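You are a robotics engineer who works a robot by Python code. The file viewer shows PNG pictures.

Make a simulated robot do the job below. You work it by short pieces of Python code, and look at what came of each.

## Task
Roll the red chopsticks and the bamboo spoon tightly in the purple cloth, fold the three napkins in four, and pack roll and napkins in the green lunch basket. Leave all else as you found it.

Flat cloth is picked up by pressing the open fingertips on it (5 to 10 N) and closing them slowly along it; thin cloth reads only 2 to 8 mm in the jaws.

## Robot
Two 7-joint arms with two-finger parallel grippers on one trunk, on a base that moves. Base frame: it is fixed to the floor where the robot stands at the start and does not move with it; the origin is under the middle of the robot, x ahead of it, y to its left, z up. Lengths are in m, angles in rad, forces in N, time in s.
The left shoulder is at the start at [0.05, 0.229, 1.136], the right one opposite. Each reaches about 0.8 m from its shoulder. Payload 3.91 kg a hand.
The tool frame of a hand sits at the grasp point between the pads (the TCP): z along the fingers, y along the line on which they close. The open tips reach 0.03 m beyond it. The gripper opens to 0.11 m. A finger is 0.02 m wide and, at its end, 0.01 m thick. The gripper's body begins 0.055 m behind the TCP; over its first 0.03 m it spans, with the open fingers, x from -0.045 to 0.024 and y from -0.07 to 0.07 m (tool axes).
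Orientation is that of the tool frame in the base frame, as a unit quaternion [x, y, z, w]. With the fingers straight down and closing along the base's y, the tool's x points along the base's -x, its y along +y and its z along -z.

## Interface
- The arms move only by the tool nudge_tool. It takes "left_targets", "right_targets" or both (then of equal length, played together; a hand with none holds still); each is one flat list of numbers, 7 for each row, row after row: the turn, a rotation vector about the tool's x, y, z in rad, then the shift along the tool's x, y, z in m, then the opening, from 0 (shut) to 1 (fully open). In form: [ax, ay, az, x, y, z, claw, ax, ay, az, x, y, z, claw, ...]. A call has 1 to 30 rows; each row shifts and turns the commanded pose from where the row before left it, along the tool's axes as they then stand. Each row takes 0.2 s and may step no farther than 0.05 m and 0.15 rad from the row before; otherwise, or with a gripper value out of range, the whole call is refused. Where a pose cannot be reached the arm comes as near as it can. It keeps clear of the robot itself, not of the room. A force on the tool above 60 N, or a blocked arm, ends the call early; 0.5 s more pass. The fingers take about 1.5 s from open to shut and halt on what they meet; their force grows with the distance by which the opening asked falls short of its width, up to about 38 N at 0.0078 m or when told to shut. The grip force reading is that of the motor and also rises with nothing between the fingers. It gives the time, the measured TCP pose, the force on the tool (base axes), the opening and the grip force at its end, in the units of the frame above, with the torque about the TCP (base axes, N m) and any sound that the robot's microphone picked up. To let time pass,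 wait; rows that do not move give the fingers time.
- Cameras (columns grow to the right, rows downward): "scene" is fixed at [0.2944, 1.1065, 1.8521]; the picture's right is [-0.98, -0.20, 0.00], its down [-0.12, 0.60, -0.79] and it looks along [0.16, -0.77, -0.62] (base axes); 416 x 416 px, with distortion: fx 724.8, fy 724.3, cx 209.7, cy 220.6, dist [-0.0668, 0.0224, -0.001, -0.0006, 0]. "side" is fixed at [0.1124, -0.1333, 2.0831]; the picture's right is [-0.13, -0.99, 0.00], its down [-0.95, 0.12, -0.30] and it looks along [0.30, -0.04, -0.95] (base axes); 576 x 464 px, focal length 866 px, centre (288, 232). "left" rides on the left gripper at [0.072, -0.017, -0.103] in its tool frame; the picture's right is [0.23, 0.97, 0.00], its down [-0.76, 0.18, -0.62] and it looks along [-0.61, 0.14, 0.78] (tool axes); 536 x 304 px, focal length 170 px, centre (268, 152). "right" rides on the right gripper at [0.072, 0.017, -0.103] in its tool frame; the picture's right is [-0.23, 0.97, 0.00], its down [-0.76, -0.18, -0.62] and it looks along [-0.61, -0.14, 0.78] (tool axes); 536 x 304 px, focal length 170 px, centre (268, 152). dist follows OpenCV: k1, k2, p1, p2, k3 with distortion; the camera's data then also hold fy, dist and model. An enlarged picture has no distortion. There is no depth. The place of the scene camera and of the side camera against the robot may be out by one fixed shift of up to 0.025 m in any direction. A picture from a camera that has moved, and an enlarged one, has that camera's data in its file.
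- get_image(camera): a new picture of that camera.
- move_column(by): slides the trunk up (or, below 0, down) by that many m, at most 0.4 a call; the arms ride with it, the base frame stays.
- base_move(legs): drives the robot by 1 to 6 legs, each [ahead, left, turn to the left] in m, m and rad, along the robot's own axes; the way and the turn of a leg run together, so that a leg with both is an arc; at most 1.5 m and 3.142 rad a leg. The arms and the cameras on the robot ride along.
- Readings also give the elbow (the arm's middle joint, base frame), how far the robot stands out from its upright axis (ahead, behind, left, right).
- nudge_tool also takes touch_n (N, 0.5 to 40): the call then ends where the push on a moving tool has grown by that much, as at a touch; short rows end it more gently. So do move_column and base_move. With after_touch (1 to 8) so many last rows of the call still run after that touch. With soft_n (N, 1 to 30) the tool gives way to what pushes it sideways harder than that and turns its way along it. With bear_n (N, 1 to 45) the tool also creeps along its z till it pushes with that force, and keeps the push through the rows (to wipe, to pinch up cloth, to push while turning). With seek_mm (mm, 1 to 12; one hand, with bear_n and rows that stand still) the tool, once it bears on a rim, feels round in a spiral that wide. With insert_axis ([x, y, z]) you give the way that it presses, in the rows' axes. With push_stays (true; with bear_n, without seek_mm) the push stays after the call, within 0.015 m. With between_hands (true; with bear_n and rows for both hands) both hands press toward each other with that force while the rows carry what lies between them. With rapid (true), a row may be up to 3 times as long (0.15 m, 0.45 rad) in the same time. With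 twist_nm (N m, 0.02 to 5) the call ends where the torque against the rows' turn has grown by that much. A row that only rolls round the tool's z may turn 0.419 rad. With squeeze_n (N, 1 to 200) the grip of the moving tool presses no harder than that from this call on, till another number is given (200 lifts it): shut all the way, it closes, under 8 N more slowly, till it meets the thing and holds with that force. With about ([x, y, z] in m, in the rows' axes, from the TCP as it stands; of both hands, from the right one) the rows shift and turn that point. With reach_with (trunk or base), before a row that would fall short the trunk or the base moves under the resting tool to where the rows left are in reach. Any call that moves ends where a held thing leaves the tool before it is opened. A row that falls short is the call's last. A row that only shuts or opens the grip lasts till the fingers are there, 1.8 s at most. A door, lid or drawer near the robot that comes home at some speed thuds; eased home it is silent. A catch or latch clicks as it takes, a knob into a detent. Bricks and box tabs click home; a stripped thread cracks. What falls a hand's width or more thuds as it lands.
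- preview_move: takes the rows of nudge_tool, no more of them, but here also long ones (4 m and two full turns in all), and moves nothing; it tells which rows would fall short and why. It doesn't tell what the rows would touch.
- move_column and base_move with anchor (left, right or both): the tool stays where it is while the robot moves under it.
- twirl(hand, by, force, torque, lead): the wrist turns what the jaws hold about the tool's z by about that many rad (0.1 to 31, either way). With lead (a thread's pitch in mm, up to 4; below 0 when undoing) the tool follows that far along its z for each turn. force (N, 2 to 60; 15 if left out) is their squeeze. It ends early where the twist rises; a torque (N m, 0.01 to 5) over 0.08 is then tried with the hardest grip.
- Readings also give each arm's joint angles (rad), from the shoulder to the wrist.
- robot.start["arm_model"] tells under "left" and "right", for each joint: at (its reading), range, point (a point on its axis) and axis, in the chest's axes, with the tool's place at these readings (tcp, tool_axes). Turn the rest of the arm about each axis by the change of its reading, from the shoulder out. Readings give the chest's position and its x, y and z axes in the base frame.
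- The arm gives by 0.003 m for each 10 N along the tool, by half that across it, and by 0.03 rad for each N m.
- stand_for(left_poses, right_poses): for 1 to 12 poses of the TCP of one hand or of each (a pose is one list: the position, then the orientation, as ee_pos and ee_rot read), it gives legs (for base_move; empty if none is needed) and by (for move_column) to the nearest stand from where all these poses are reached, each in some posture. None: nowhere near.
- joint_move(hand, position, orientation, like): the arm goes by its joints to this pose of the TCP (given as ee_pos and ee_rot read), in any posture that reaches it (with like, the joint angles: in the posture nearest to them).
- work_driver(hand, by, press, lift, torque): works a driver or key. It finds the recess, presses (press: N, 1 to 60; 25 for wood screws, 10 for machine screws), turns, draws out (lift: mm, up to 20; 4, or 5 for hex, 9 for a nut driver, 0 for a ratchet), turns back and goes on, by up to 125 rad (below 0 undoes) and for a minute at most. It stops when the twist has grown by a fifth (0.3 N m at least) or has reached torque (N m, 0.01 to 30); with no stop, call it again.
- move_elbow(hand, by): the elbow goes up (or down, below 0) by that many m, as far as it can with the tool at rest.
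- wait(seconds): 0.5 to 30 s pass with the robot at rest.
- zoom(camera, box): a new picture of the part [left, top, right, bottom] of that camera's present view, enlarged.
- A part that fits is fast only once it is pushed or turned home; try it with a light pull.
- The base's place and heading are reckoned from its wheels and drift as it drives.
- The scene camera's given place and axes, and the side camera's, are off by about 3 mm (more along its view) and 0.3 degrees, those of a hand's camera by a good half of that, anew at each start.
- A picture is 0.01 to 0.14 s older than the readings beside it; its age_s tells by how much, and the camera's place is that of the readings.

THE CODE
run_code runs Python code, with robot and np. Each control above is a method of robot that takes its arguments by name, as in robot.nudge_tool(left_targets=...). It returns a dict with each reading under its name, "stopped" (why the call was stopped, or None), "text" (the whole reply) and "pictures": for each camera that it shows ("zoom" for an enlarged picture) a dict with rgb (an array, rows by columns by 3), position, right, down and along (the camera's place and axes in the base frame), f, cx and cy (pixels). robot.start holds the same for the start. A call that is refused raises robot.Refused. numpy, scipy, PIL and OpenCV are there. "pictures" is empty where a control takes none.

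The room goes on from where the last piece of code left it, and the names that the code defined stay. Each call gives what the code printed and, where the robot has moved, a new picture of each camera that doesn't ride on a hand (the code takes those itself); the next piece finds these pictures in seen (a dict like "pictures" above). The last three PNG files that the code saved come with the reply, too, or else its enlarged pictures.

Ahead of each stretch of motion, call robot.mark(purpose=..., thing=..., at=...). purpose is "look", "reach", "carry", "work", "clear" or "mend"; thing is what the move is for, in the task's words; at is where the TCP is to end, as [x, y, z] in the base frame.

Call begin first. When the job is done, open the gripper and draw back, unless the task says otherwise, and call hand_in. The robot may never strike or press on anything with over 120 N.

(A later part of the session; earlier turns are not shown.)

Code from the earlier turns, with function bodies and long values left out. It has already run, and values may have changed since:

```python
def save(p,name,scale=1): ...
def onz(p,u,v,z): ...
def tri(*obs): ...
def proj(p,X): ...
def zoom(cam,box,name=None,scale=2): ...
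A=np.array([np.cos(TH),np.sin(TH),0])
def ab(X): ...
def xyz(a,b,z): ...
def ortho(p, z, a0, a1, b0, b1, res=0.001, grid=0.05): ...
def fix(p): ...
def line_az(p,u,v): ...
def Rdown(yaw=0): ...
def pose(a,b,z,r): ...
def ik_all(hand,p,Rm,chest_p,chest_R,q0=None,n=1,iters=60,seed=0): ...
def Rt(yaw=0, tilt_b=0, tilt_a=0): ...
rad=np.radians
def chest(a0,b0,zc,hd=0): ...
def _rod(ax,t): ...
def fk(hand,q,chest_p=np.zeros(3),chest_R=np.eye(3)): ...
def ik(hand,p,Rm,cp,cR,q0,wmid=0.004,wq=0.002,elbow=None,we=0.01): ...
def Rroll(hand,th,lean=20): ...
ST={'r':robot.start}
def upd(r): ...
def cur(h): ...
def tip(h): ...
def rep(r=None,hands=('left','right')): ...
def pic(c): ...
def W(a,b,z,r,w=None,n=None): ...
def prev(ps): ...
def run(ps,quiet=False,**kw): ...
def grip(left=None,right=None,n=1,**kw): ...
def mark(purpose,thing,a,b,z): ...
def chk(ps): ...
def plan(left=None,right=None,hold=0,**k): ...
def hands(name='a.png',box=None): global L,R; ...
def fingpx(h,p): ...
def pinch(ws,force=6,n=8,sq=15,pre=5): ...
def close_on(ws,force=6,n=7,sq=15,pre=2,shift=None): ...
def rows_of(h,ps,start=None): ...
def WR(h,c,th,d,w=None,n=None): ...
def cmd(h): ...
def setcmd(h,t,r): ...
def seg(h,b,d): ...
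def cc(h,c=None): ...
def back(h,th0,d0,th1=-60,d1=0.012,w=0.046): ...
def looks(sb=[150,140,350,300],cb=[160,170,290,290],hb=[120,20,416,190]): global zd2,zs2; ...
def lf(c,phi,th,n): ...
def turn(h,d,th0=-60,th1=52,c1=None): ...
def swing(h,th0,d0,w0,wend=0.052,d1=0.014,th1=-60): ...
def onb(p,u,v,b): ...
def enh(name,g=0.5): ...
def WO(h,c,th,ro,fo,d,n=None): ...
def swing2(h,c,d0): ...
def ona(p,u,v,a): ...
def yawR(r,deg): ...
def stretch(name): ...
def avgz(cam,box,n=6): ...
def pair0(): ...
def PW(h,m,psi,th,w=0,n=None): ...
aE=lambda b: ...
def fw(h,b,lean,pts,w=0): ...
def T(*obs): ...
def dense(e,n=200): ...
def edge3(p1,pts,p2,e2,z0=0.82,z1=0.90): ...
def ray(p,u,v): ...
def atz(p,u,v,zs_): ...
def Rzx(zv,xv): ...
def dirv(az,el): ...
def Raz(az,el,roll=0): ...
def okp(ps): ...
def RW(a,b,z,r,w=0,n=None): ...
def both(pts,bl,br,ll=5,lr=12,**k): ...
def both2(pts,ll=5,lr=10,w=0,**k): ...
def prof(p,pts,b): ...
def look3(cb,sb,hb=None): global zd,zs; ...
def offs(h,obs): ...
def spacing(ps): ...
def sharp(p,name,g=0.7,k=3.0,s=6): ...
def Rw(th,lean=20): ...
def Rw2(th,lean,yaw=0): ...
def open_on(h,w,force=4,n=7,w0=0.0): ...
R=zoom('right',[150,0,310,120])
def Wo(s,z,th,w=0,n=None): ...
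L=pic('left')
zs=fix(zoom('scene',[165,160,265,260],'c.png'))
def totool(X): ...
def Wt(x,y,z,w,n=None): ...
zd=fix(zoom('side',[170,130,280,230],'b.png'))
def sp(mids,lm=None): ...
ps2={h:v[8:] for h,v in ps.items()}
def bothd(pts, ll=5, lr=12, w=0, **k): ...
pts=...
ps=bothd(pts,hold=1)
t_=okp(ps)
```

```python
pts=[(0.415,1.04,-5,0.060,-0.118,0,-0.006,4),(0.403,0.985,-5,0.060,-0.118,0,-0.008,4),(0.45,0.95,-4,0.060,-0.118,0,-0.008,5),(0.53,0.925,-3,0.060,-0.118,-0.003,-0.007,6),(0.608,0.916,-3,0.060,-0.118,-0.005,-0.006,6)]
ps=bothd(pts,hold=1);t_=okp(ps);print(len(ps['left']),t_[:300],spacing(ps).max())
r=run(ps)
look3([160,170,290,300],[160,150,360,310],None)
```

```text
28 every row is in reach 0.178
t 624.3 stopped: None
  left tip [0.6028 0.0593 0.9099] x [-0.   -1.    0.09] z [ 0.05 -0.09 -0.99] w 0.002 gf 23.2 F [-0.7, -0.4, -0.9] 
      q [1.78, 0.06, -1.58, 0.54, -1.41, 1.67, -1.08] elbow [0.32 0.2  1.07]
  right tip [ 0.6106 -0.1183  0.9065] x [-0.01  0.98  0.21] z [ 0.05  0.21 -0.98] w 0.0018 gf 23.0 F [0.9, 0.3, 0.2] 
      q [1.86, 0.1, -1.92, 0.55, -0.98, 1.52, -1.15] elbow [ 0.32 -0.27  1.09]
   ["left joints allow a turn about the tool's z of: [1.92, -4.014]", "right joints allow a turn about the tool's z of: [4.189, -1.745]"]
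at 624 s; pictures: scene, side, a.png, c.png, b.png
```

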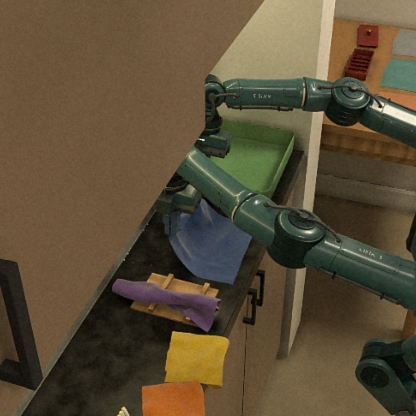

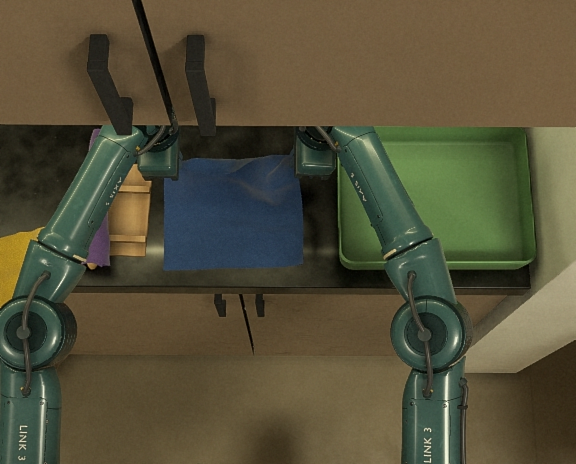

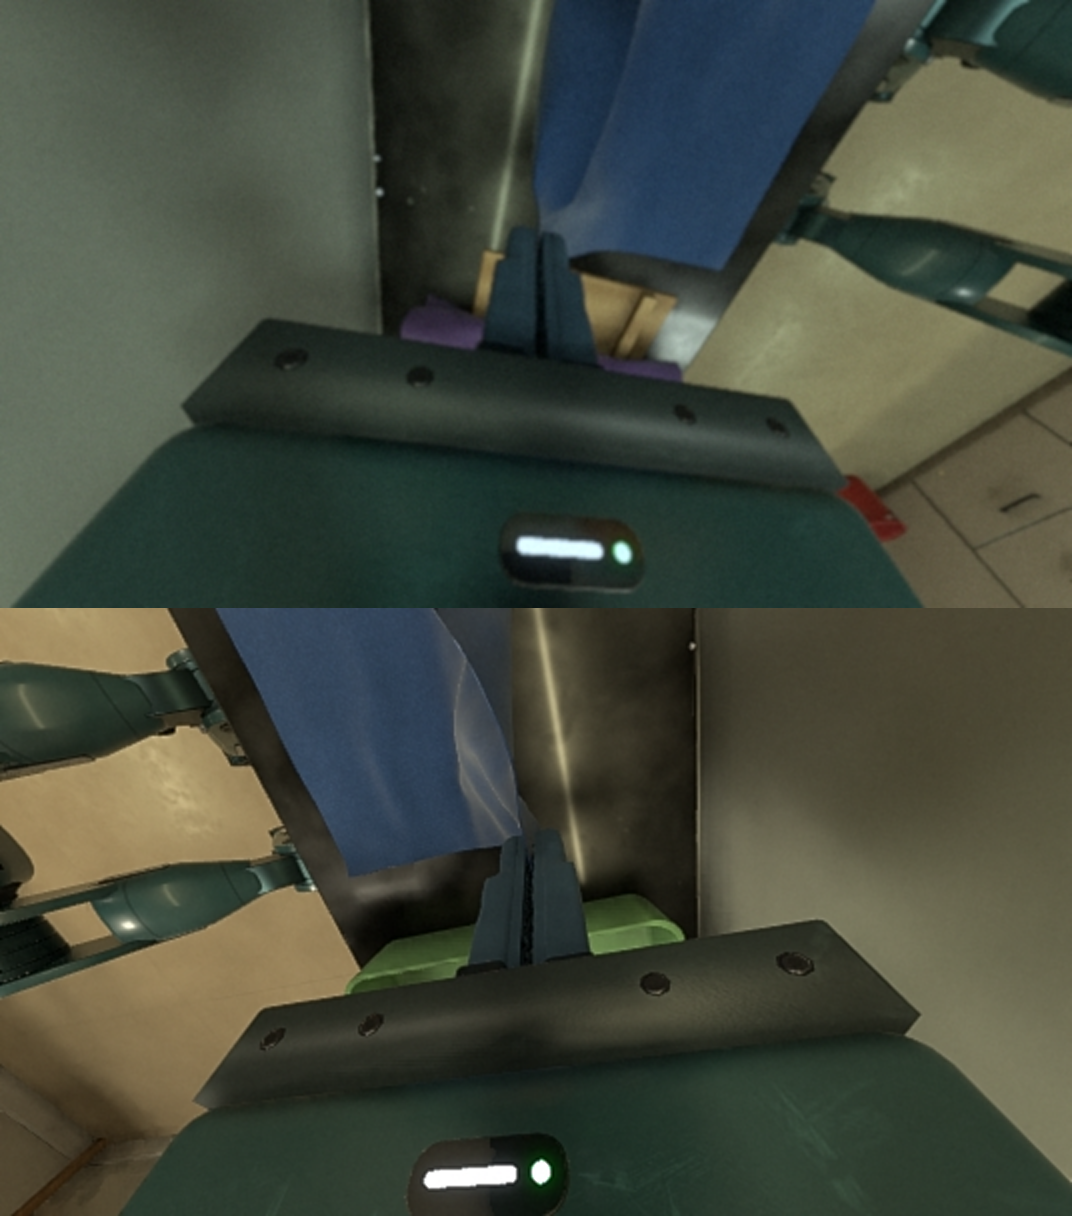

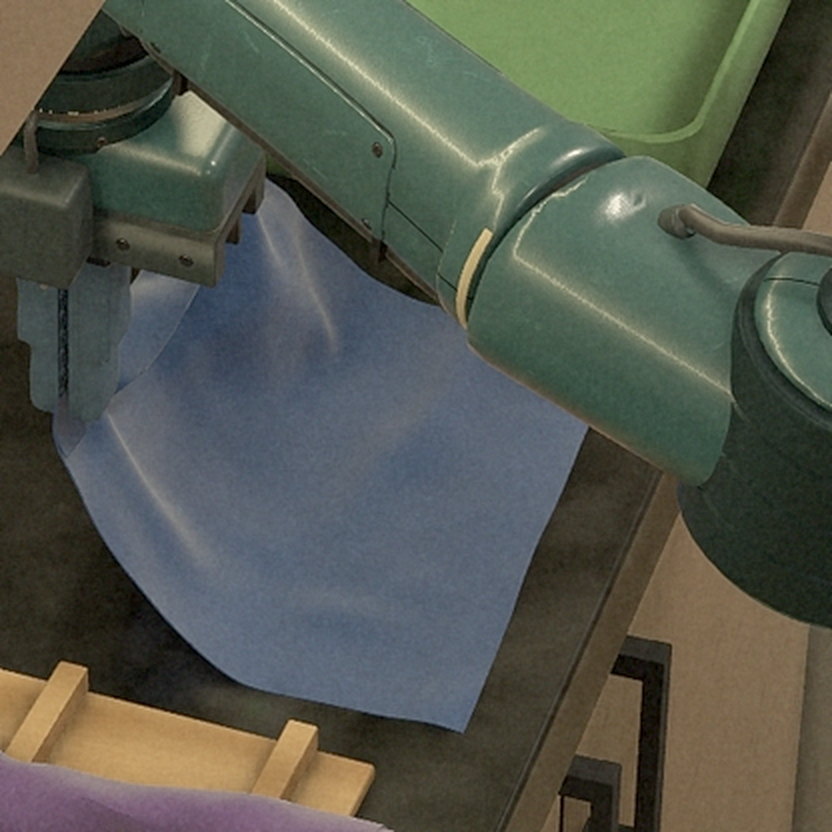

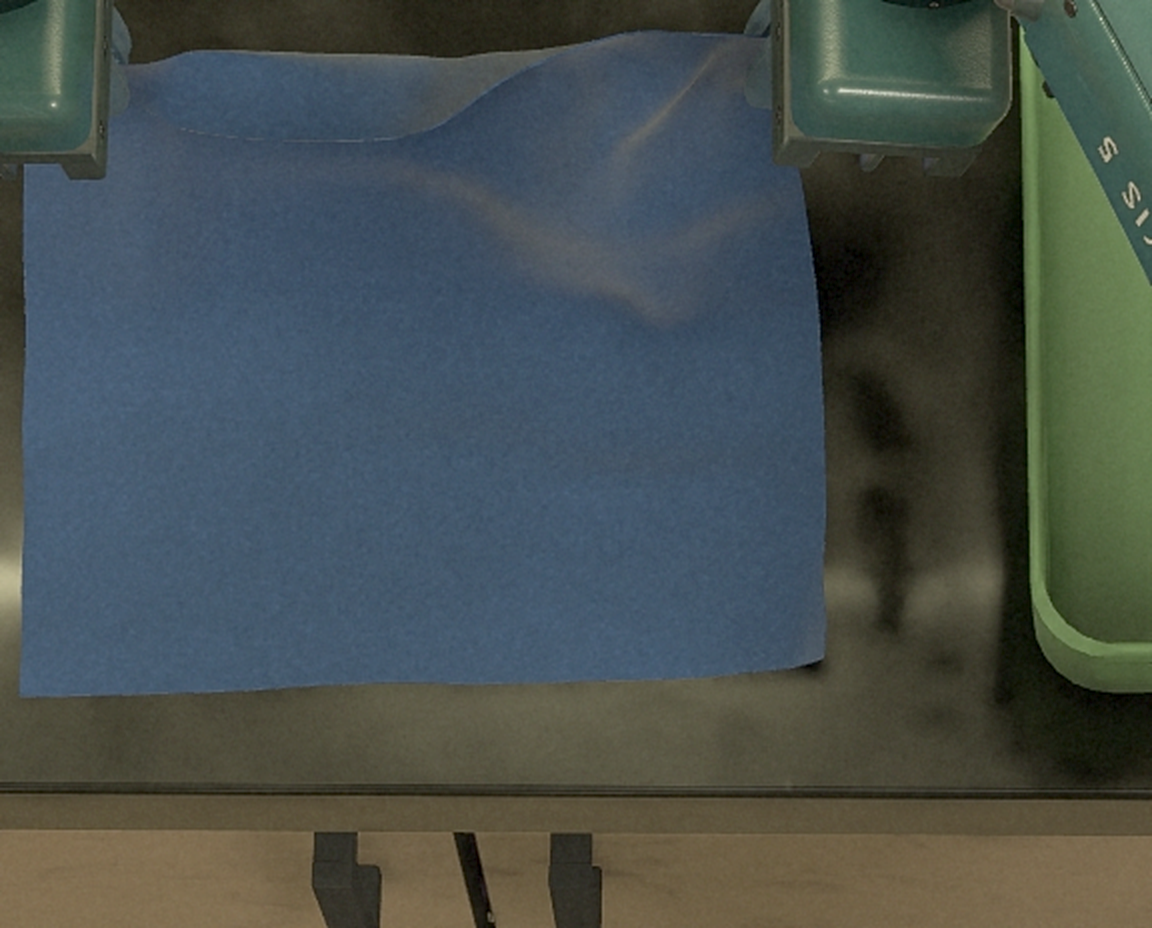

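```python
print('D',atz(zd,20,697,0.827),atz(zs,466,733,0.827),atz(L,723,269,0.827))
print('C',atz(zd,825,658,0.829),atz(R,349,877-608,0.82))
print('edges',atz(zd,25,400,0.828),atz(zd,824,400,0.83))
Lz=zoom('left',[220,40,340,150],'a.png');enh('a.png',0.7)
zs=fix(zoom('scene',[150,205,220,275],'c.png'));enh('c.png',0.6)
```

```text
D [array([0.4609, 0.0843, 0.827 ])] [array([0.4587, 0.0848, 0.827 ])] [array([0.4624, 0.0794, 0.827 ])]
C [array([ 0.4709, -0.1265,  0.829 ])] [array([ 0.469 , -0.1287,  0.82  ])]
edges [array([0.5424, 0.0864, 0.828 ])] [array([ 0.5417, -0.1266,  0.83  ])]
at 624 s; pictures: a.png, c.png
```

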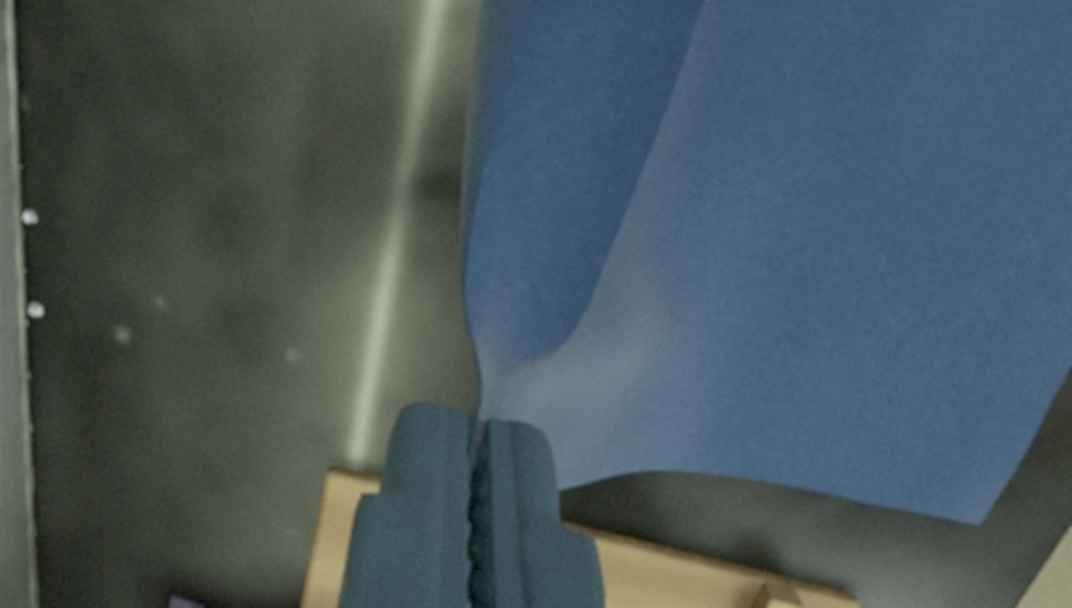

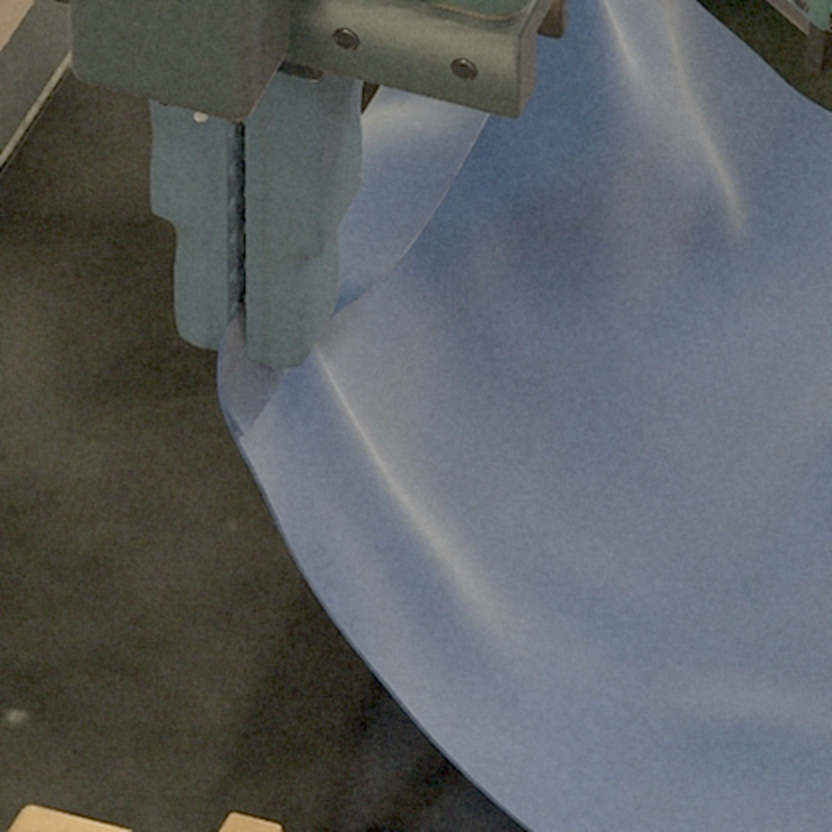

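```python
mark('work','blue napkin',0.46,0.062,0.861)
bl,br=0.060,-0.1185
pts=[(0.578,0.912,-14,bl,br,-0.005,-0.005,3),(0.543,0.902,-26,bl,br,-0.004,-0.004,3),(0.513,0.883,-38,bl,br,-0.003,-0.002,3),(0.495,0.862,-46,bl,br,-0.001,0,3),(0.485,0.844,-54,bl,br,0,0.001,3)]
ps=bothd(pts,ll=5,lr=10,hold=1);t_=okp(ps);print(len(ps['left']),t_[:300],spacing(ps).max())
if t_.startswith('every'):
    r=run(ps)
    look3([160,190,280,310],[150,170,330,310],None)
```

```text
18 every row is in reach 0.179
t 628.0 stopped: None
  left tip [0.485  0.0594 0.8453] x [-0.07 -1.    0.05] z [ 0.8  -0.09 -0.59] w 0.002 gf 23.2 F [-0.7, -2.4, -1.9] 
      q [1.74, 0.64, -1.87, 2.18, -2.55, 1.31, 0.17] elbow [0.27 0.37 1.05]
  right tip [ 0.4881 -0.1179  0.8359] x [-0.14  0.99  0.1 ] z [ 0.79  0.17 -0.58] w 0.0018 gf 23.3 F [0.9, 0.5, 0.1] 
      q [1.99, 0.58, -2.2, 2.19, -2.59, 1.05, 0.41] elbow [ 0.27 -0.42  1.11]
   ["left joints allow a turn about the tool's z of: [3.84, -3.491]", "right joints allow a turn about the tool's z of: [3.665, -3.84]"]
at 628 s; pictures: scene, side, a.png, c.png, b.png
```

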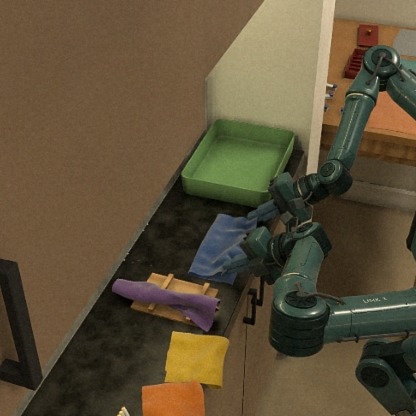

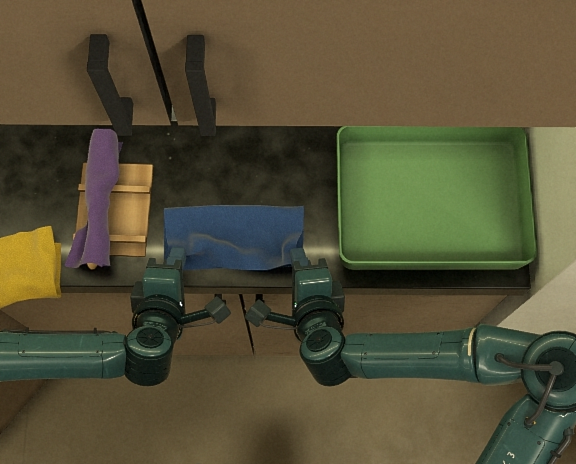

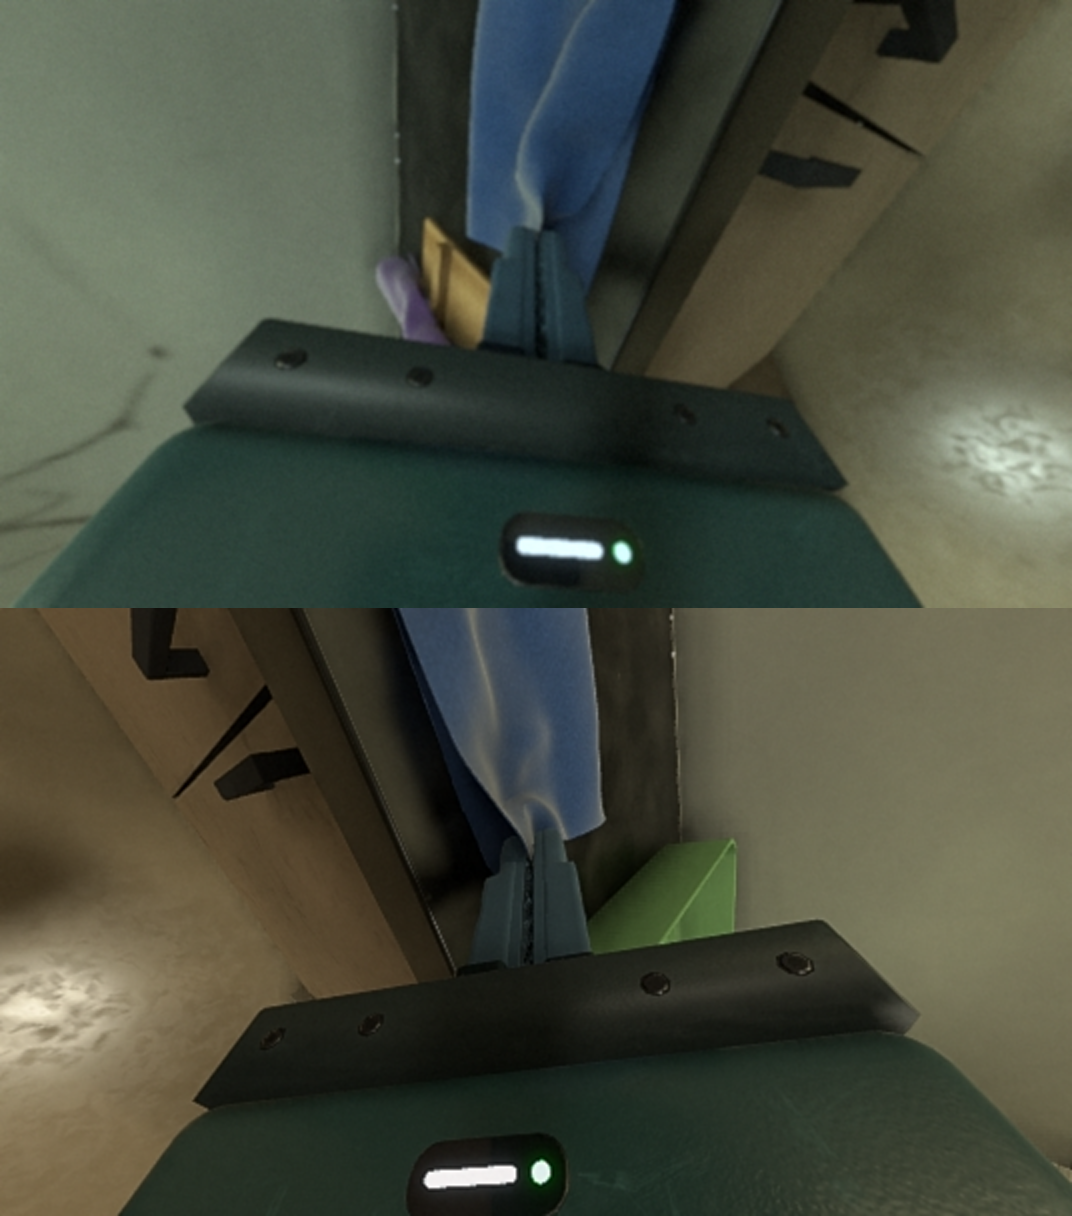

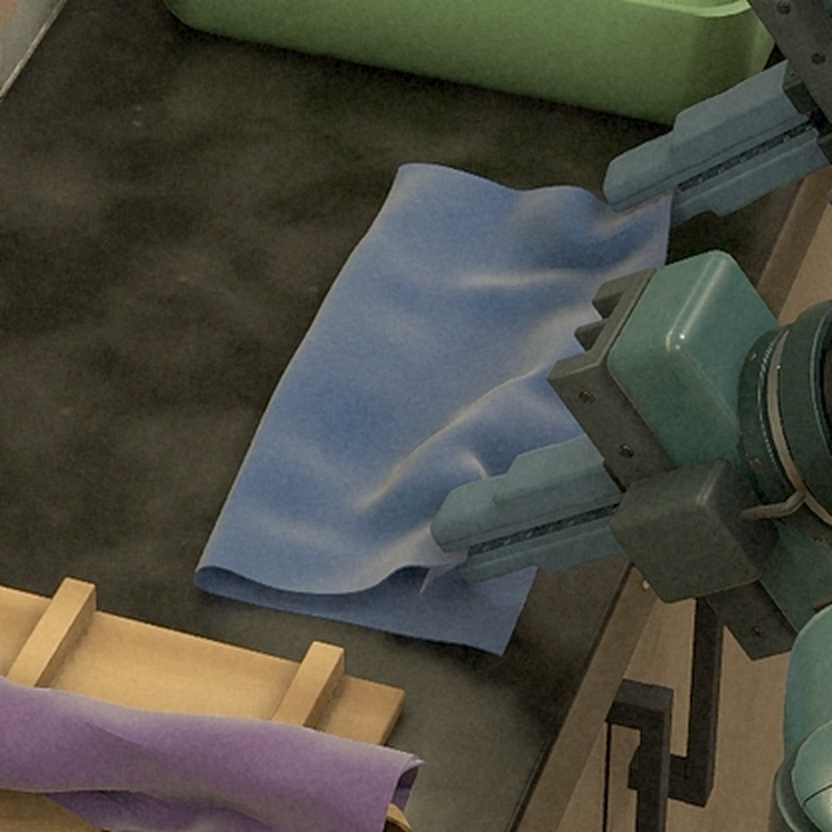

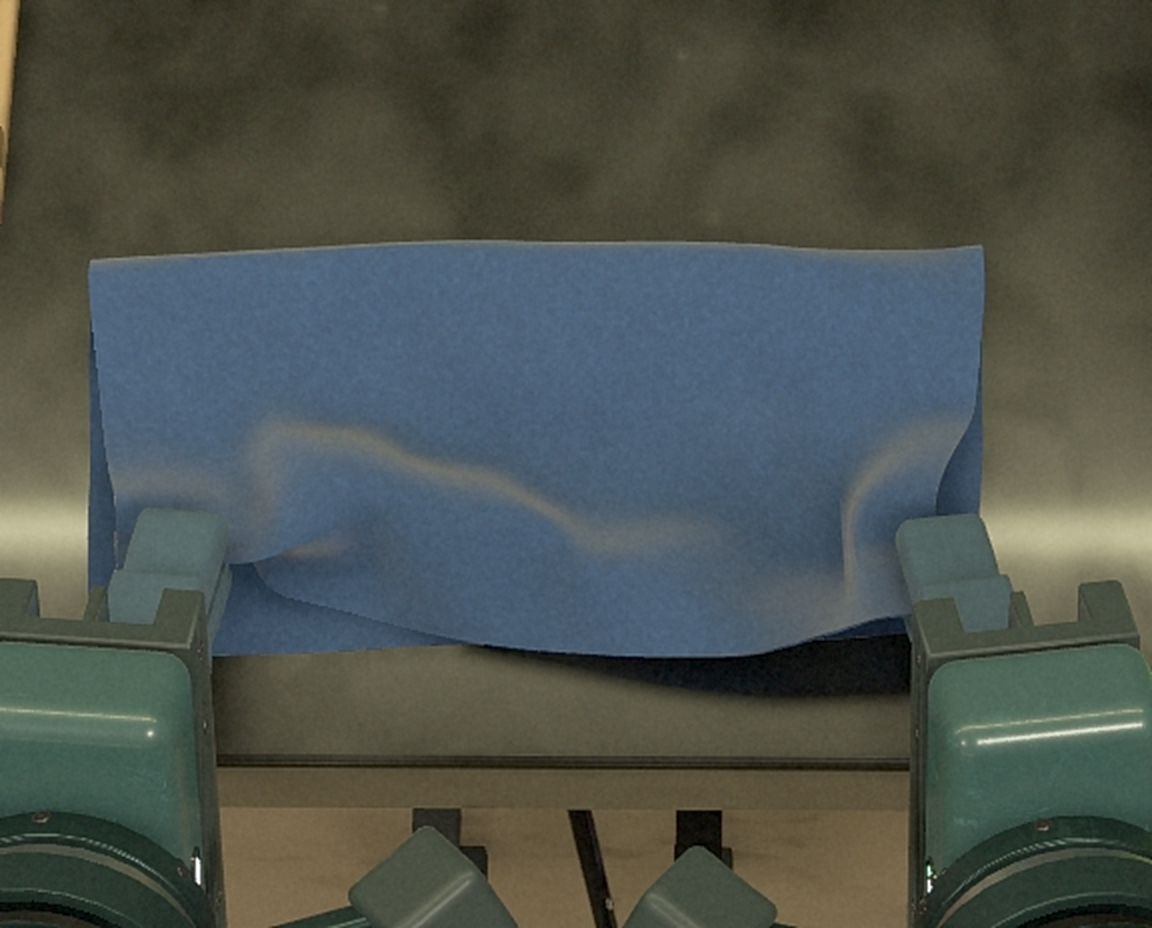

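```python
ps=bothd([(0.485,0.844,-54,0.0635,-0.1215,0,0.001,2)],ll=5,lr=10);r=run(ps,quiet=True)
mark('clear','blue napkin',0.42,0.065,0.88)
r=grip(left=0.014,right=0.012)
ps=bothd([(0.465,0.847,-54,0.0635,-0.120,0,0.0,4),(0.44,0.86,-52,0.063,-0.117,0,-0.004,3),(0.425,0.895,-45,0.06,-0.125,0,0,3)],ll=5,lr=10,w=0.014);t_=okp(ps);print(t_[:300])
ps['left']=[(p_[0],p_[1],0.014) for p_ in ps['left']];ps['right']=[(p_[0],p_[1],0.012) for p_ in ps['right']]
if t_.startswith('every'):
    r=run(ps)
    look3([160,190,280,310],[150,170,330,310],None)
```

```text
t 629.7 stopped: None
  left tip [0.4848 0.0633 0.8441] x [-0.08 -1.    0.05] z [ 0.81 -0.09 -0.58] w 0.0139 gf 0.1 F [-0.5, -2.5, -2.1] 
      q [1.73, 0.65, -1.88, 2.2, -2.58, 1.3, 0.17] elbow [0.27 0.37 1.05]
  right tip [ 0.4883 -0.1218  0.8347] x [-0.15  0.98  0.11] z [ 0.8   0.18 -0.58] w 0.0119 gf 0.1 F [0.4, 0.6, 0.1] 
      q [1.99, 0.6, -2.21, 2.2, -2.62, 1.04, 0.41] elbow [ 0.27 -0.42  1.11]
   ["left joints allow a turn about the tool's z of: [3.84, -3.491]", "right joints allow a turn about the tool's z of: [3.665, -3.84]"]
every row is in reach
t 632.6 stopped: None
  left tip [0.4253 0.0595 0.8954] x [-0.06 -1.    0.06] z [ 0.71 -0.09 -0.7 ] w 0.0139 gf 0.1 F [-0.8, -1.8, -2.1] 
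      q [1.89, 0.67, -1.72, 2.31, -2.15, 1.42, 0.12] elbow [0.26 0.38 1.08]
  right tip [ 0.4273 -0.1247  0.8864] x [-0.12  0.99  0.12] z [ 0.7   0.17 -0.7 ] w 0.0119 gf 0.1 F [0.3, 0.8, -0.3] 
      q [2.23, 0.66, -2.13, 2.34, -2.16, 1.05, 0.27] elbow [ 0.23 -0.44  1.16]
   ["left joints allow a turn about the tool's z of: [3.665, -3.491]", "right joints allow a turn about the tool's z of: [3.665, -3.665]"]
at 633 s; pictures: scene, side, a.png, c.png, b.png
```

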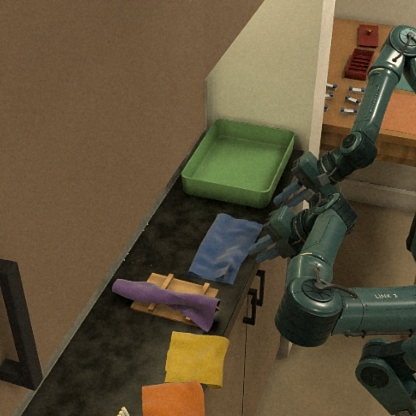

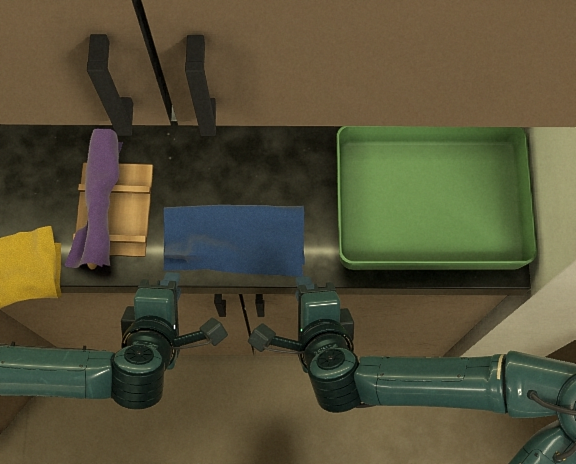

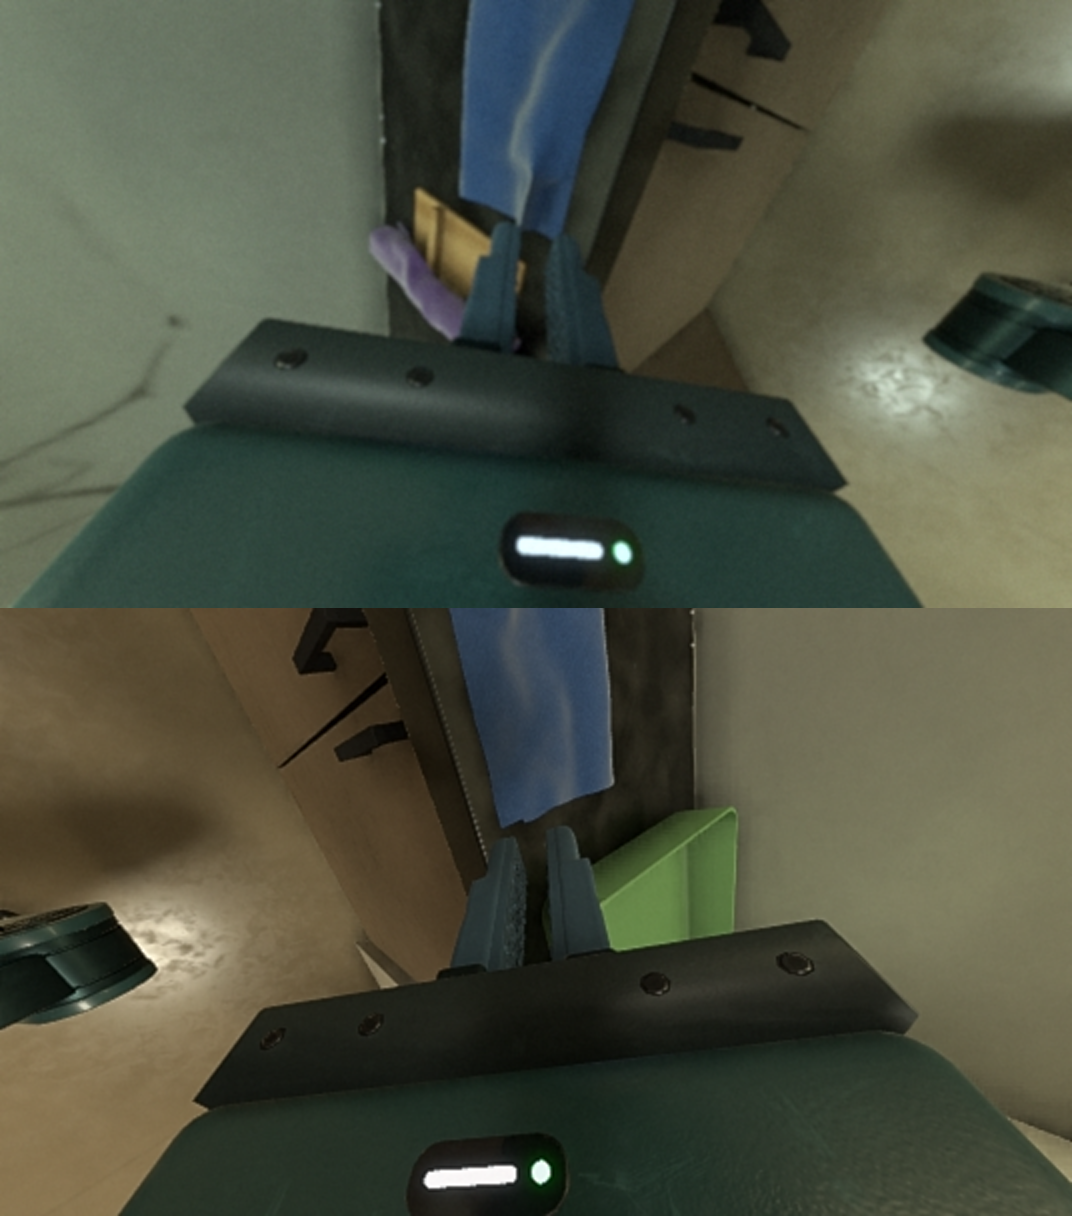

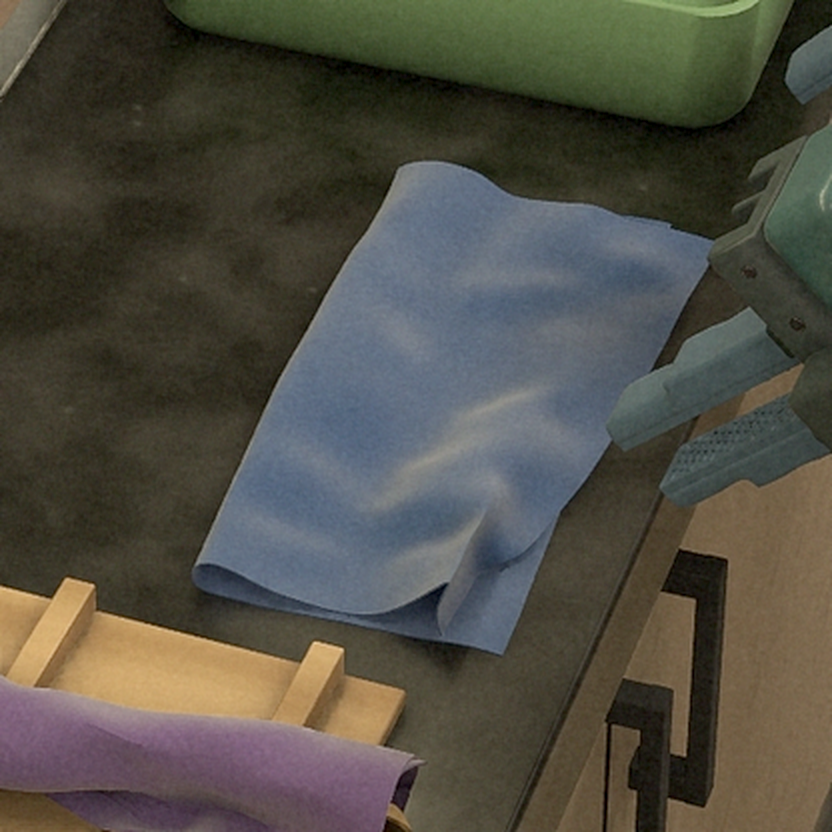

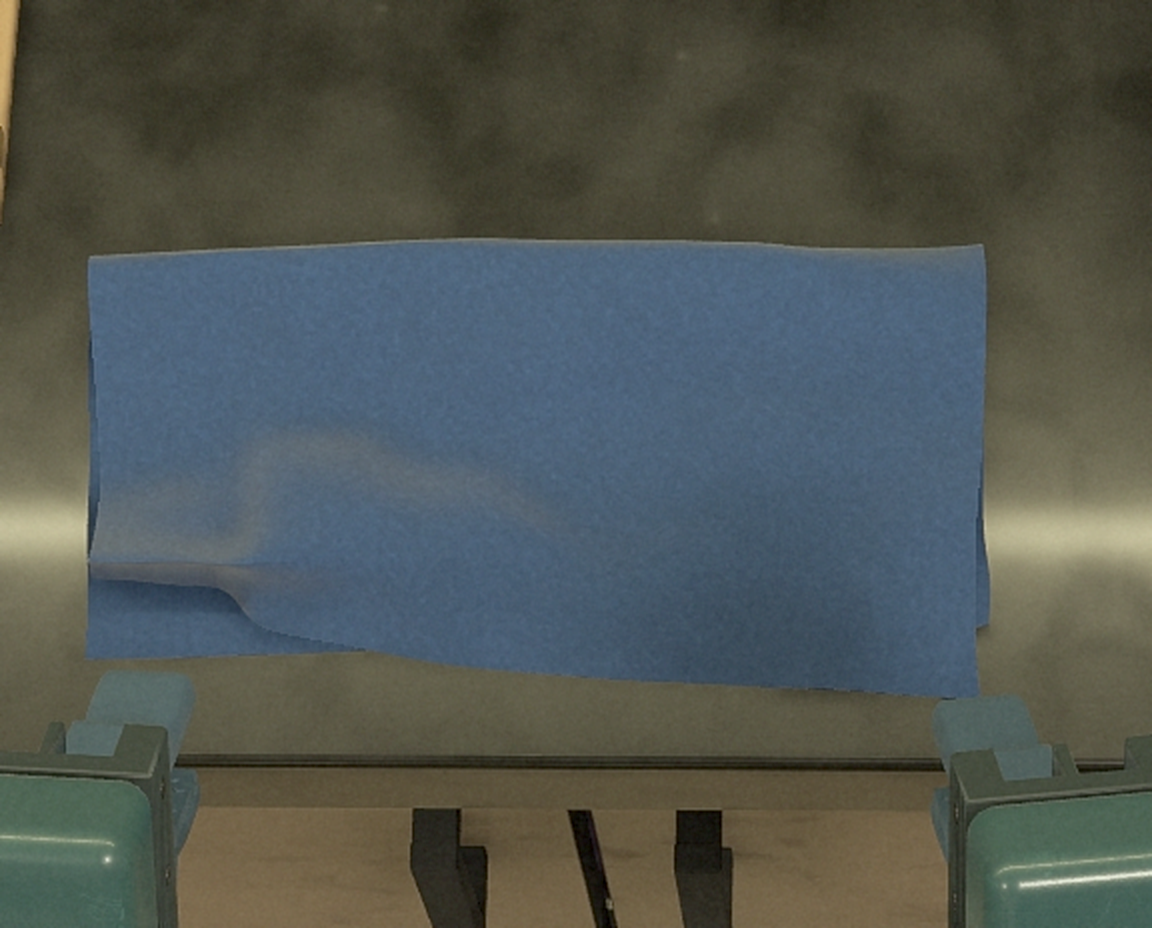

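```python
for nm,u,v,z in [('LF',90,258,0.833),('RF',983,245,0.835),('LN',87,659,0.827),('RNb',990,626,0.827),('RNt',978,696,0.828)]:
    print(nm,atz(zd,u,v,z))
zb=fix(zoom('side',[325,110,550,290],'b.png'));enh('b.png',0.8)
zc=fix(zoom('scene',[175,105,305,220],'c.png'));enh('c.png',0.8)
print({k:v for k,v in ST['r'].items() if k not in('text','pictures')})
```

```text
LF [array([0.5586, 0.0868, 0.833 ])]
RF [array([ 0.5612, -0.1274,  0.835 ])]
LN [array([0.4608, 0.0842, 0.827 ])]
RNb [array([ 0.4689, -0.1287,  0.827 ])]
RNt [array([ 0.4516, -0.1257,  0.828 ])]
{'stopped': None, 'time_s': 632.6, 'left_ee_pos': [0.4087, 0.0104, 0.9165], 'left_ee_rot': [-0.599, 0.702, -0.315, 0.223], 'left_wrist_force': [-0.8, -1.8, -2.1], 'left_torque': [0.13, -0.26, 0.22], 'left_grip_width': 0.0139, 'left_grasp_force': 0.1, 'left_joint angles': [1.888, 0.674, -1.721, 2.313, -2.154, 1.415, 0.119], 'left_elbow': [0.3061, 0.3409, 1.084], 'right_ee_pos': [0.3866, -0.1802, 0.9073], 'right_ee_rot': [0.67, 0.632, 0.312, 0.235], 'right_wrist_force': [0.3, 0.8, -0.3], 'right_torque': [-0.07, 0.02, -0.07], 'right_grip_width': 0.0119, 'right_grasp_force': 0.1, 'right_joint angles': [2.232, 0.661, -2.126, 2.344, -2.161, 1.049, 0.269], 'right_elbow': [0.1723, -0.4611, 1.156], "left joints allow a turn about the tool's z of": [3.665, -3.491], "right joints allow a turn about the tool's z of": [3.665, -3.665], 'trunk travel left (down, up)': [-0.227, 0.276], 'robot x, y, heading': [-0.0383, -0.027, -0.125], 'stands out': [0.47, 0.3, 0.47, 0.48], 'chest position': [-0.0348, -0.0268, 1.0075], 'chest axes': [[0.9925, -0.122, 0.0], [0.122, 0.9925, -0.0001], [0.0, 0.0001, 1.0]]}
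at 633 s; pictures: b.png, c.png
```

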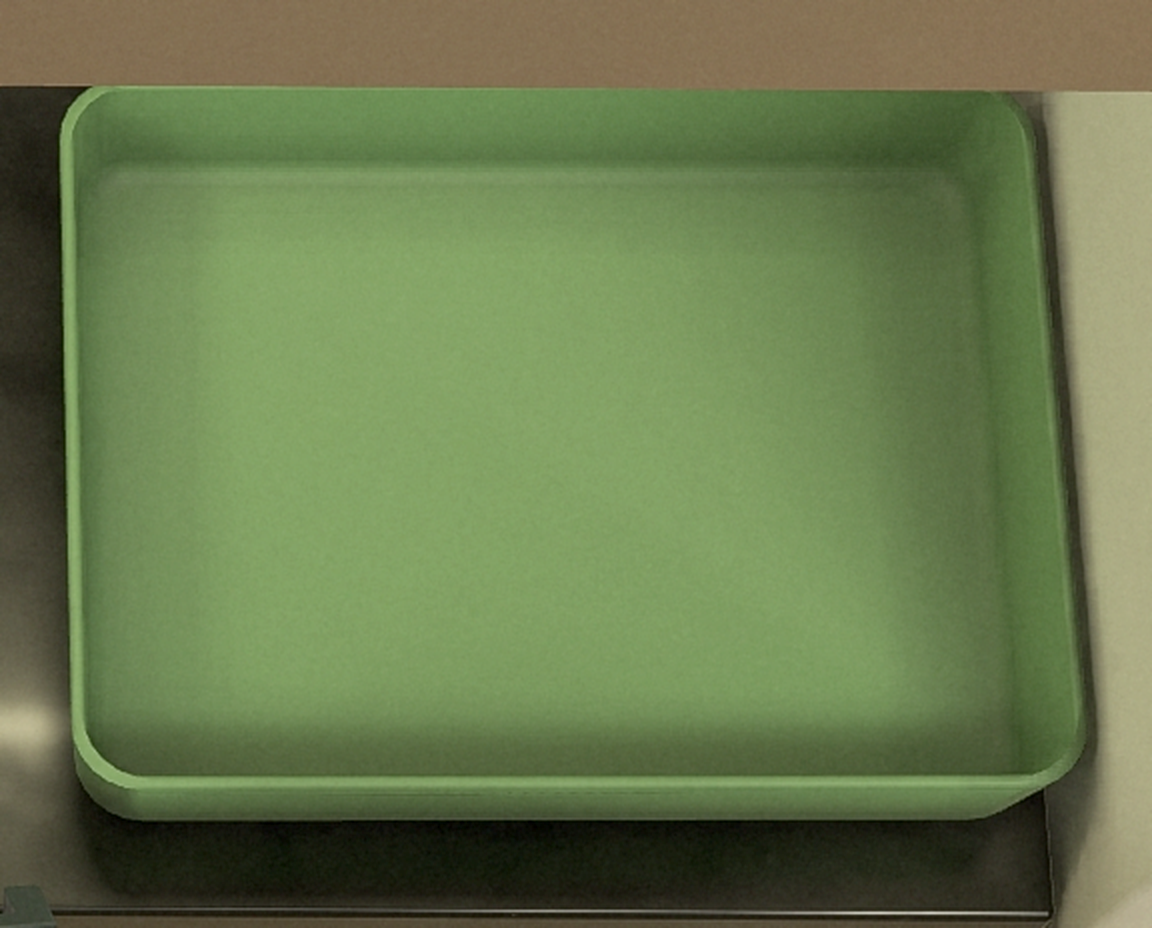

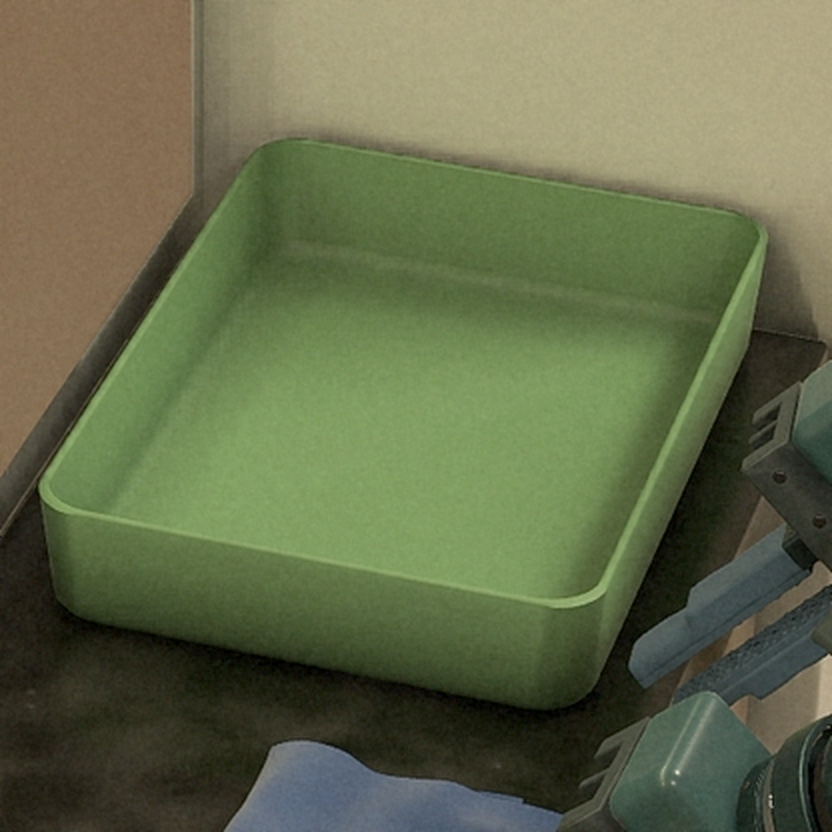

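```python
for nm,u,v,z in [('near rim inner',570,776,0.888),('near rim outer',570,788,0.888),('near foot',570,820,0.826),('left rim inner',80,450,0.888),('right rim inner',1055,450,0.888),('far floor',520,185,0.83),('far wall foot',520,162,0.838),('right floor',975,450,0.83),('right wall foot',1000,450,0.838)]:
    print(nm,atz(zb,u,v,z))
for nm,u,v,z in [('far rim inner',150,330,0.888),('far rim inner2',75,455,0.888),('near rim in',675,415,0.888),('left rim in',330,558,0.888),('right rim',520,176,0.888),('far floor',190,430,0.83)]:
    print(nm,atz(zc,u,v,z))
print(ab(np.array([-0.0383,-0.027,0])), np.degrees(np.arctan2(A[1],A[0])))
```

```text
near rim inner [array([ 0.4589, -0.3171,  0.888 ])]
near rim outer [array([ 0.4554, -0.3169,  0.888 ])]
near foot [array([ 0.4625, -0.3274,  0.826 ])]
left rim inner [array([ 0.5562, -0.181 ,  0.888 ])]
right rim inner [array([ 0.5562, -0.4617,  0.888 ])]
far floor [array([ 0.6633, -0.3216,  0.83  ])]
far wall foot [array([ 0.6675, -0.3206,  0.838 ])]
right floor [array([ 0.5768, -0.4548,  0.83  ])]
right wall foot [array([ 0.574 , -0.4601,  0.838 ])]
far rim inner [array([ 0.6684, -0.2984,  0.888 ])]
far rim inner2 [array([ 0.6662, -0.2068,  0.888 ])]
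near rim in [array([ 0.459 , -0.3054,  0.888 ])]
left rim in [array([ 0.5549, -0.1732,  0.888 ])]
right rim [array([ 0.5632, -0.4583,  0.888 ])]
far floor [array([ 0.6593, -0.3193,  0.83  ])]
[-0.03457028 -0.0316352   0.        ] -7.279237489425701
at 633 s; pictures: none, as the robot has not moved
```

```python
rq=Rt(rad(0.5))
mark('reach','blue napkin',0.513,-0.022,0.85)
ps=plan(left=[W(0.39,0.13,0.905,Rroll('left',-47,3),0.025),W(0.375,0.23,0.885,Rroll('left',-50,1),0.04),W(0.385,0.288,0.855,Rroll('left',-52,0),0.05)],
        right=[RW(0.455,-0.11,0.91,yawR(Rroll('right',-28,7),22),0.03),RW(0.495,-0.055,0.895,yawR(Rroll('right',-8,2),62),0.048),RW(0.51,-0.022,0.85,rq,0.056)],ease=True)
t_=okp(ps);print(len(ps['left']),t_[:300])
if t_.startswith('every'):
    r=run(ps)
    look3([160,190,280,310],[150,170,330,310],None)
```

```text
15 left hand would fall short: row 6, 7, 8, 9, 10, 11, 12 (row 6: joint 4 at its end (1 is at the shoulder); short by 0.019 m and 0.017 rad; the last pose is in reach with the trunk moved by -0.1 m; with reach_with the robot looks for a place from which the rows are in reach)
at 633 s; pictures: scene, side
```

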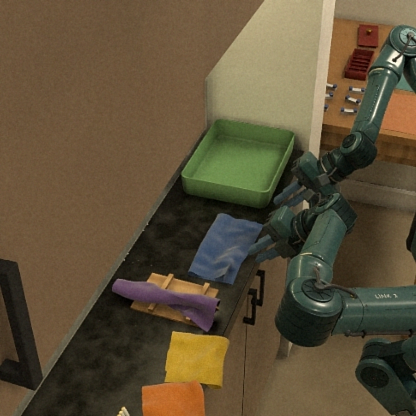

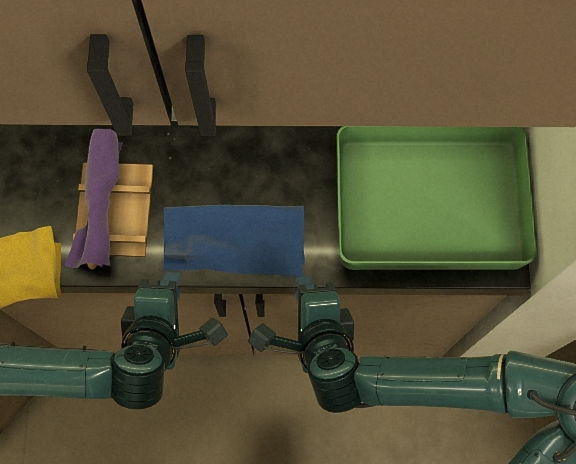

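```python
ps=plan(left=[W(0.412,0.14,0.915,Rroll('left',-40,3),0.025),W(0.405,0.23,0.915,Rroll('left',-38,1),0.04),W(0.40,0.288,0.895,Rroll('left',-40,0),0.05)],
        right=[RW(0.455,-0.11,0.91,yawR(Rroll('right',-28,7),22),0.03),RW(0.495,-0.055,0.895,yawR(Rroll('right',-8,2),62),0.048),RW(0.51,-0.022,0.85,rq,0.056)],ease=True)
t_=okp(ps);print(len(ps['left']),t_[:300])
if t_.startswith('every'):
    r=run(ps)
    look3([160,190,280,310],[150,170,330,310],None)
```

```text
15 every row is in reach
t 636.0 stopped: None
  left tip [0.4007 0.2877 0.8941] x [-0.   -1.    0.01] z [ 0.64 -0.01 -0.77] w 0.0495 gf 0.0 F [-0.7, -1.4, -1.6] 
      q [1.94, 1.5, -1.72, 2.38, -1.93, 1.26, -0.64] elbow [0.06 0.51 1.02]
  right tip [ 0.5129 -0.0224  0.8406] x [-1.   -0.01  0.  ] z [-0. -0. -1.] w 0.0557 gf 0.0 F [1.0, -0.2, 0.0] 
      q [1.86, 0.03, -1.9, 1.03, -1.16, 1.46, -2.22] elbow [ 0.32 -0.25  1.09]
   ["left joints allow a turn about the tool's z of: [2.269, -3.491]", "right joints allow a turn about the tool's z of: [5.411, -0.698]"]
at 636 s; pictures: scene, side, a.png, c.png, b.png
```

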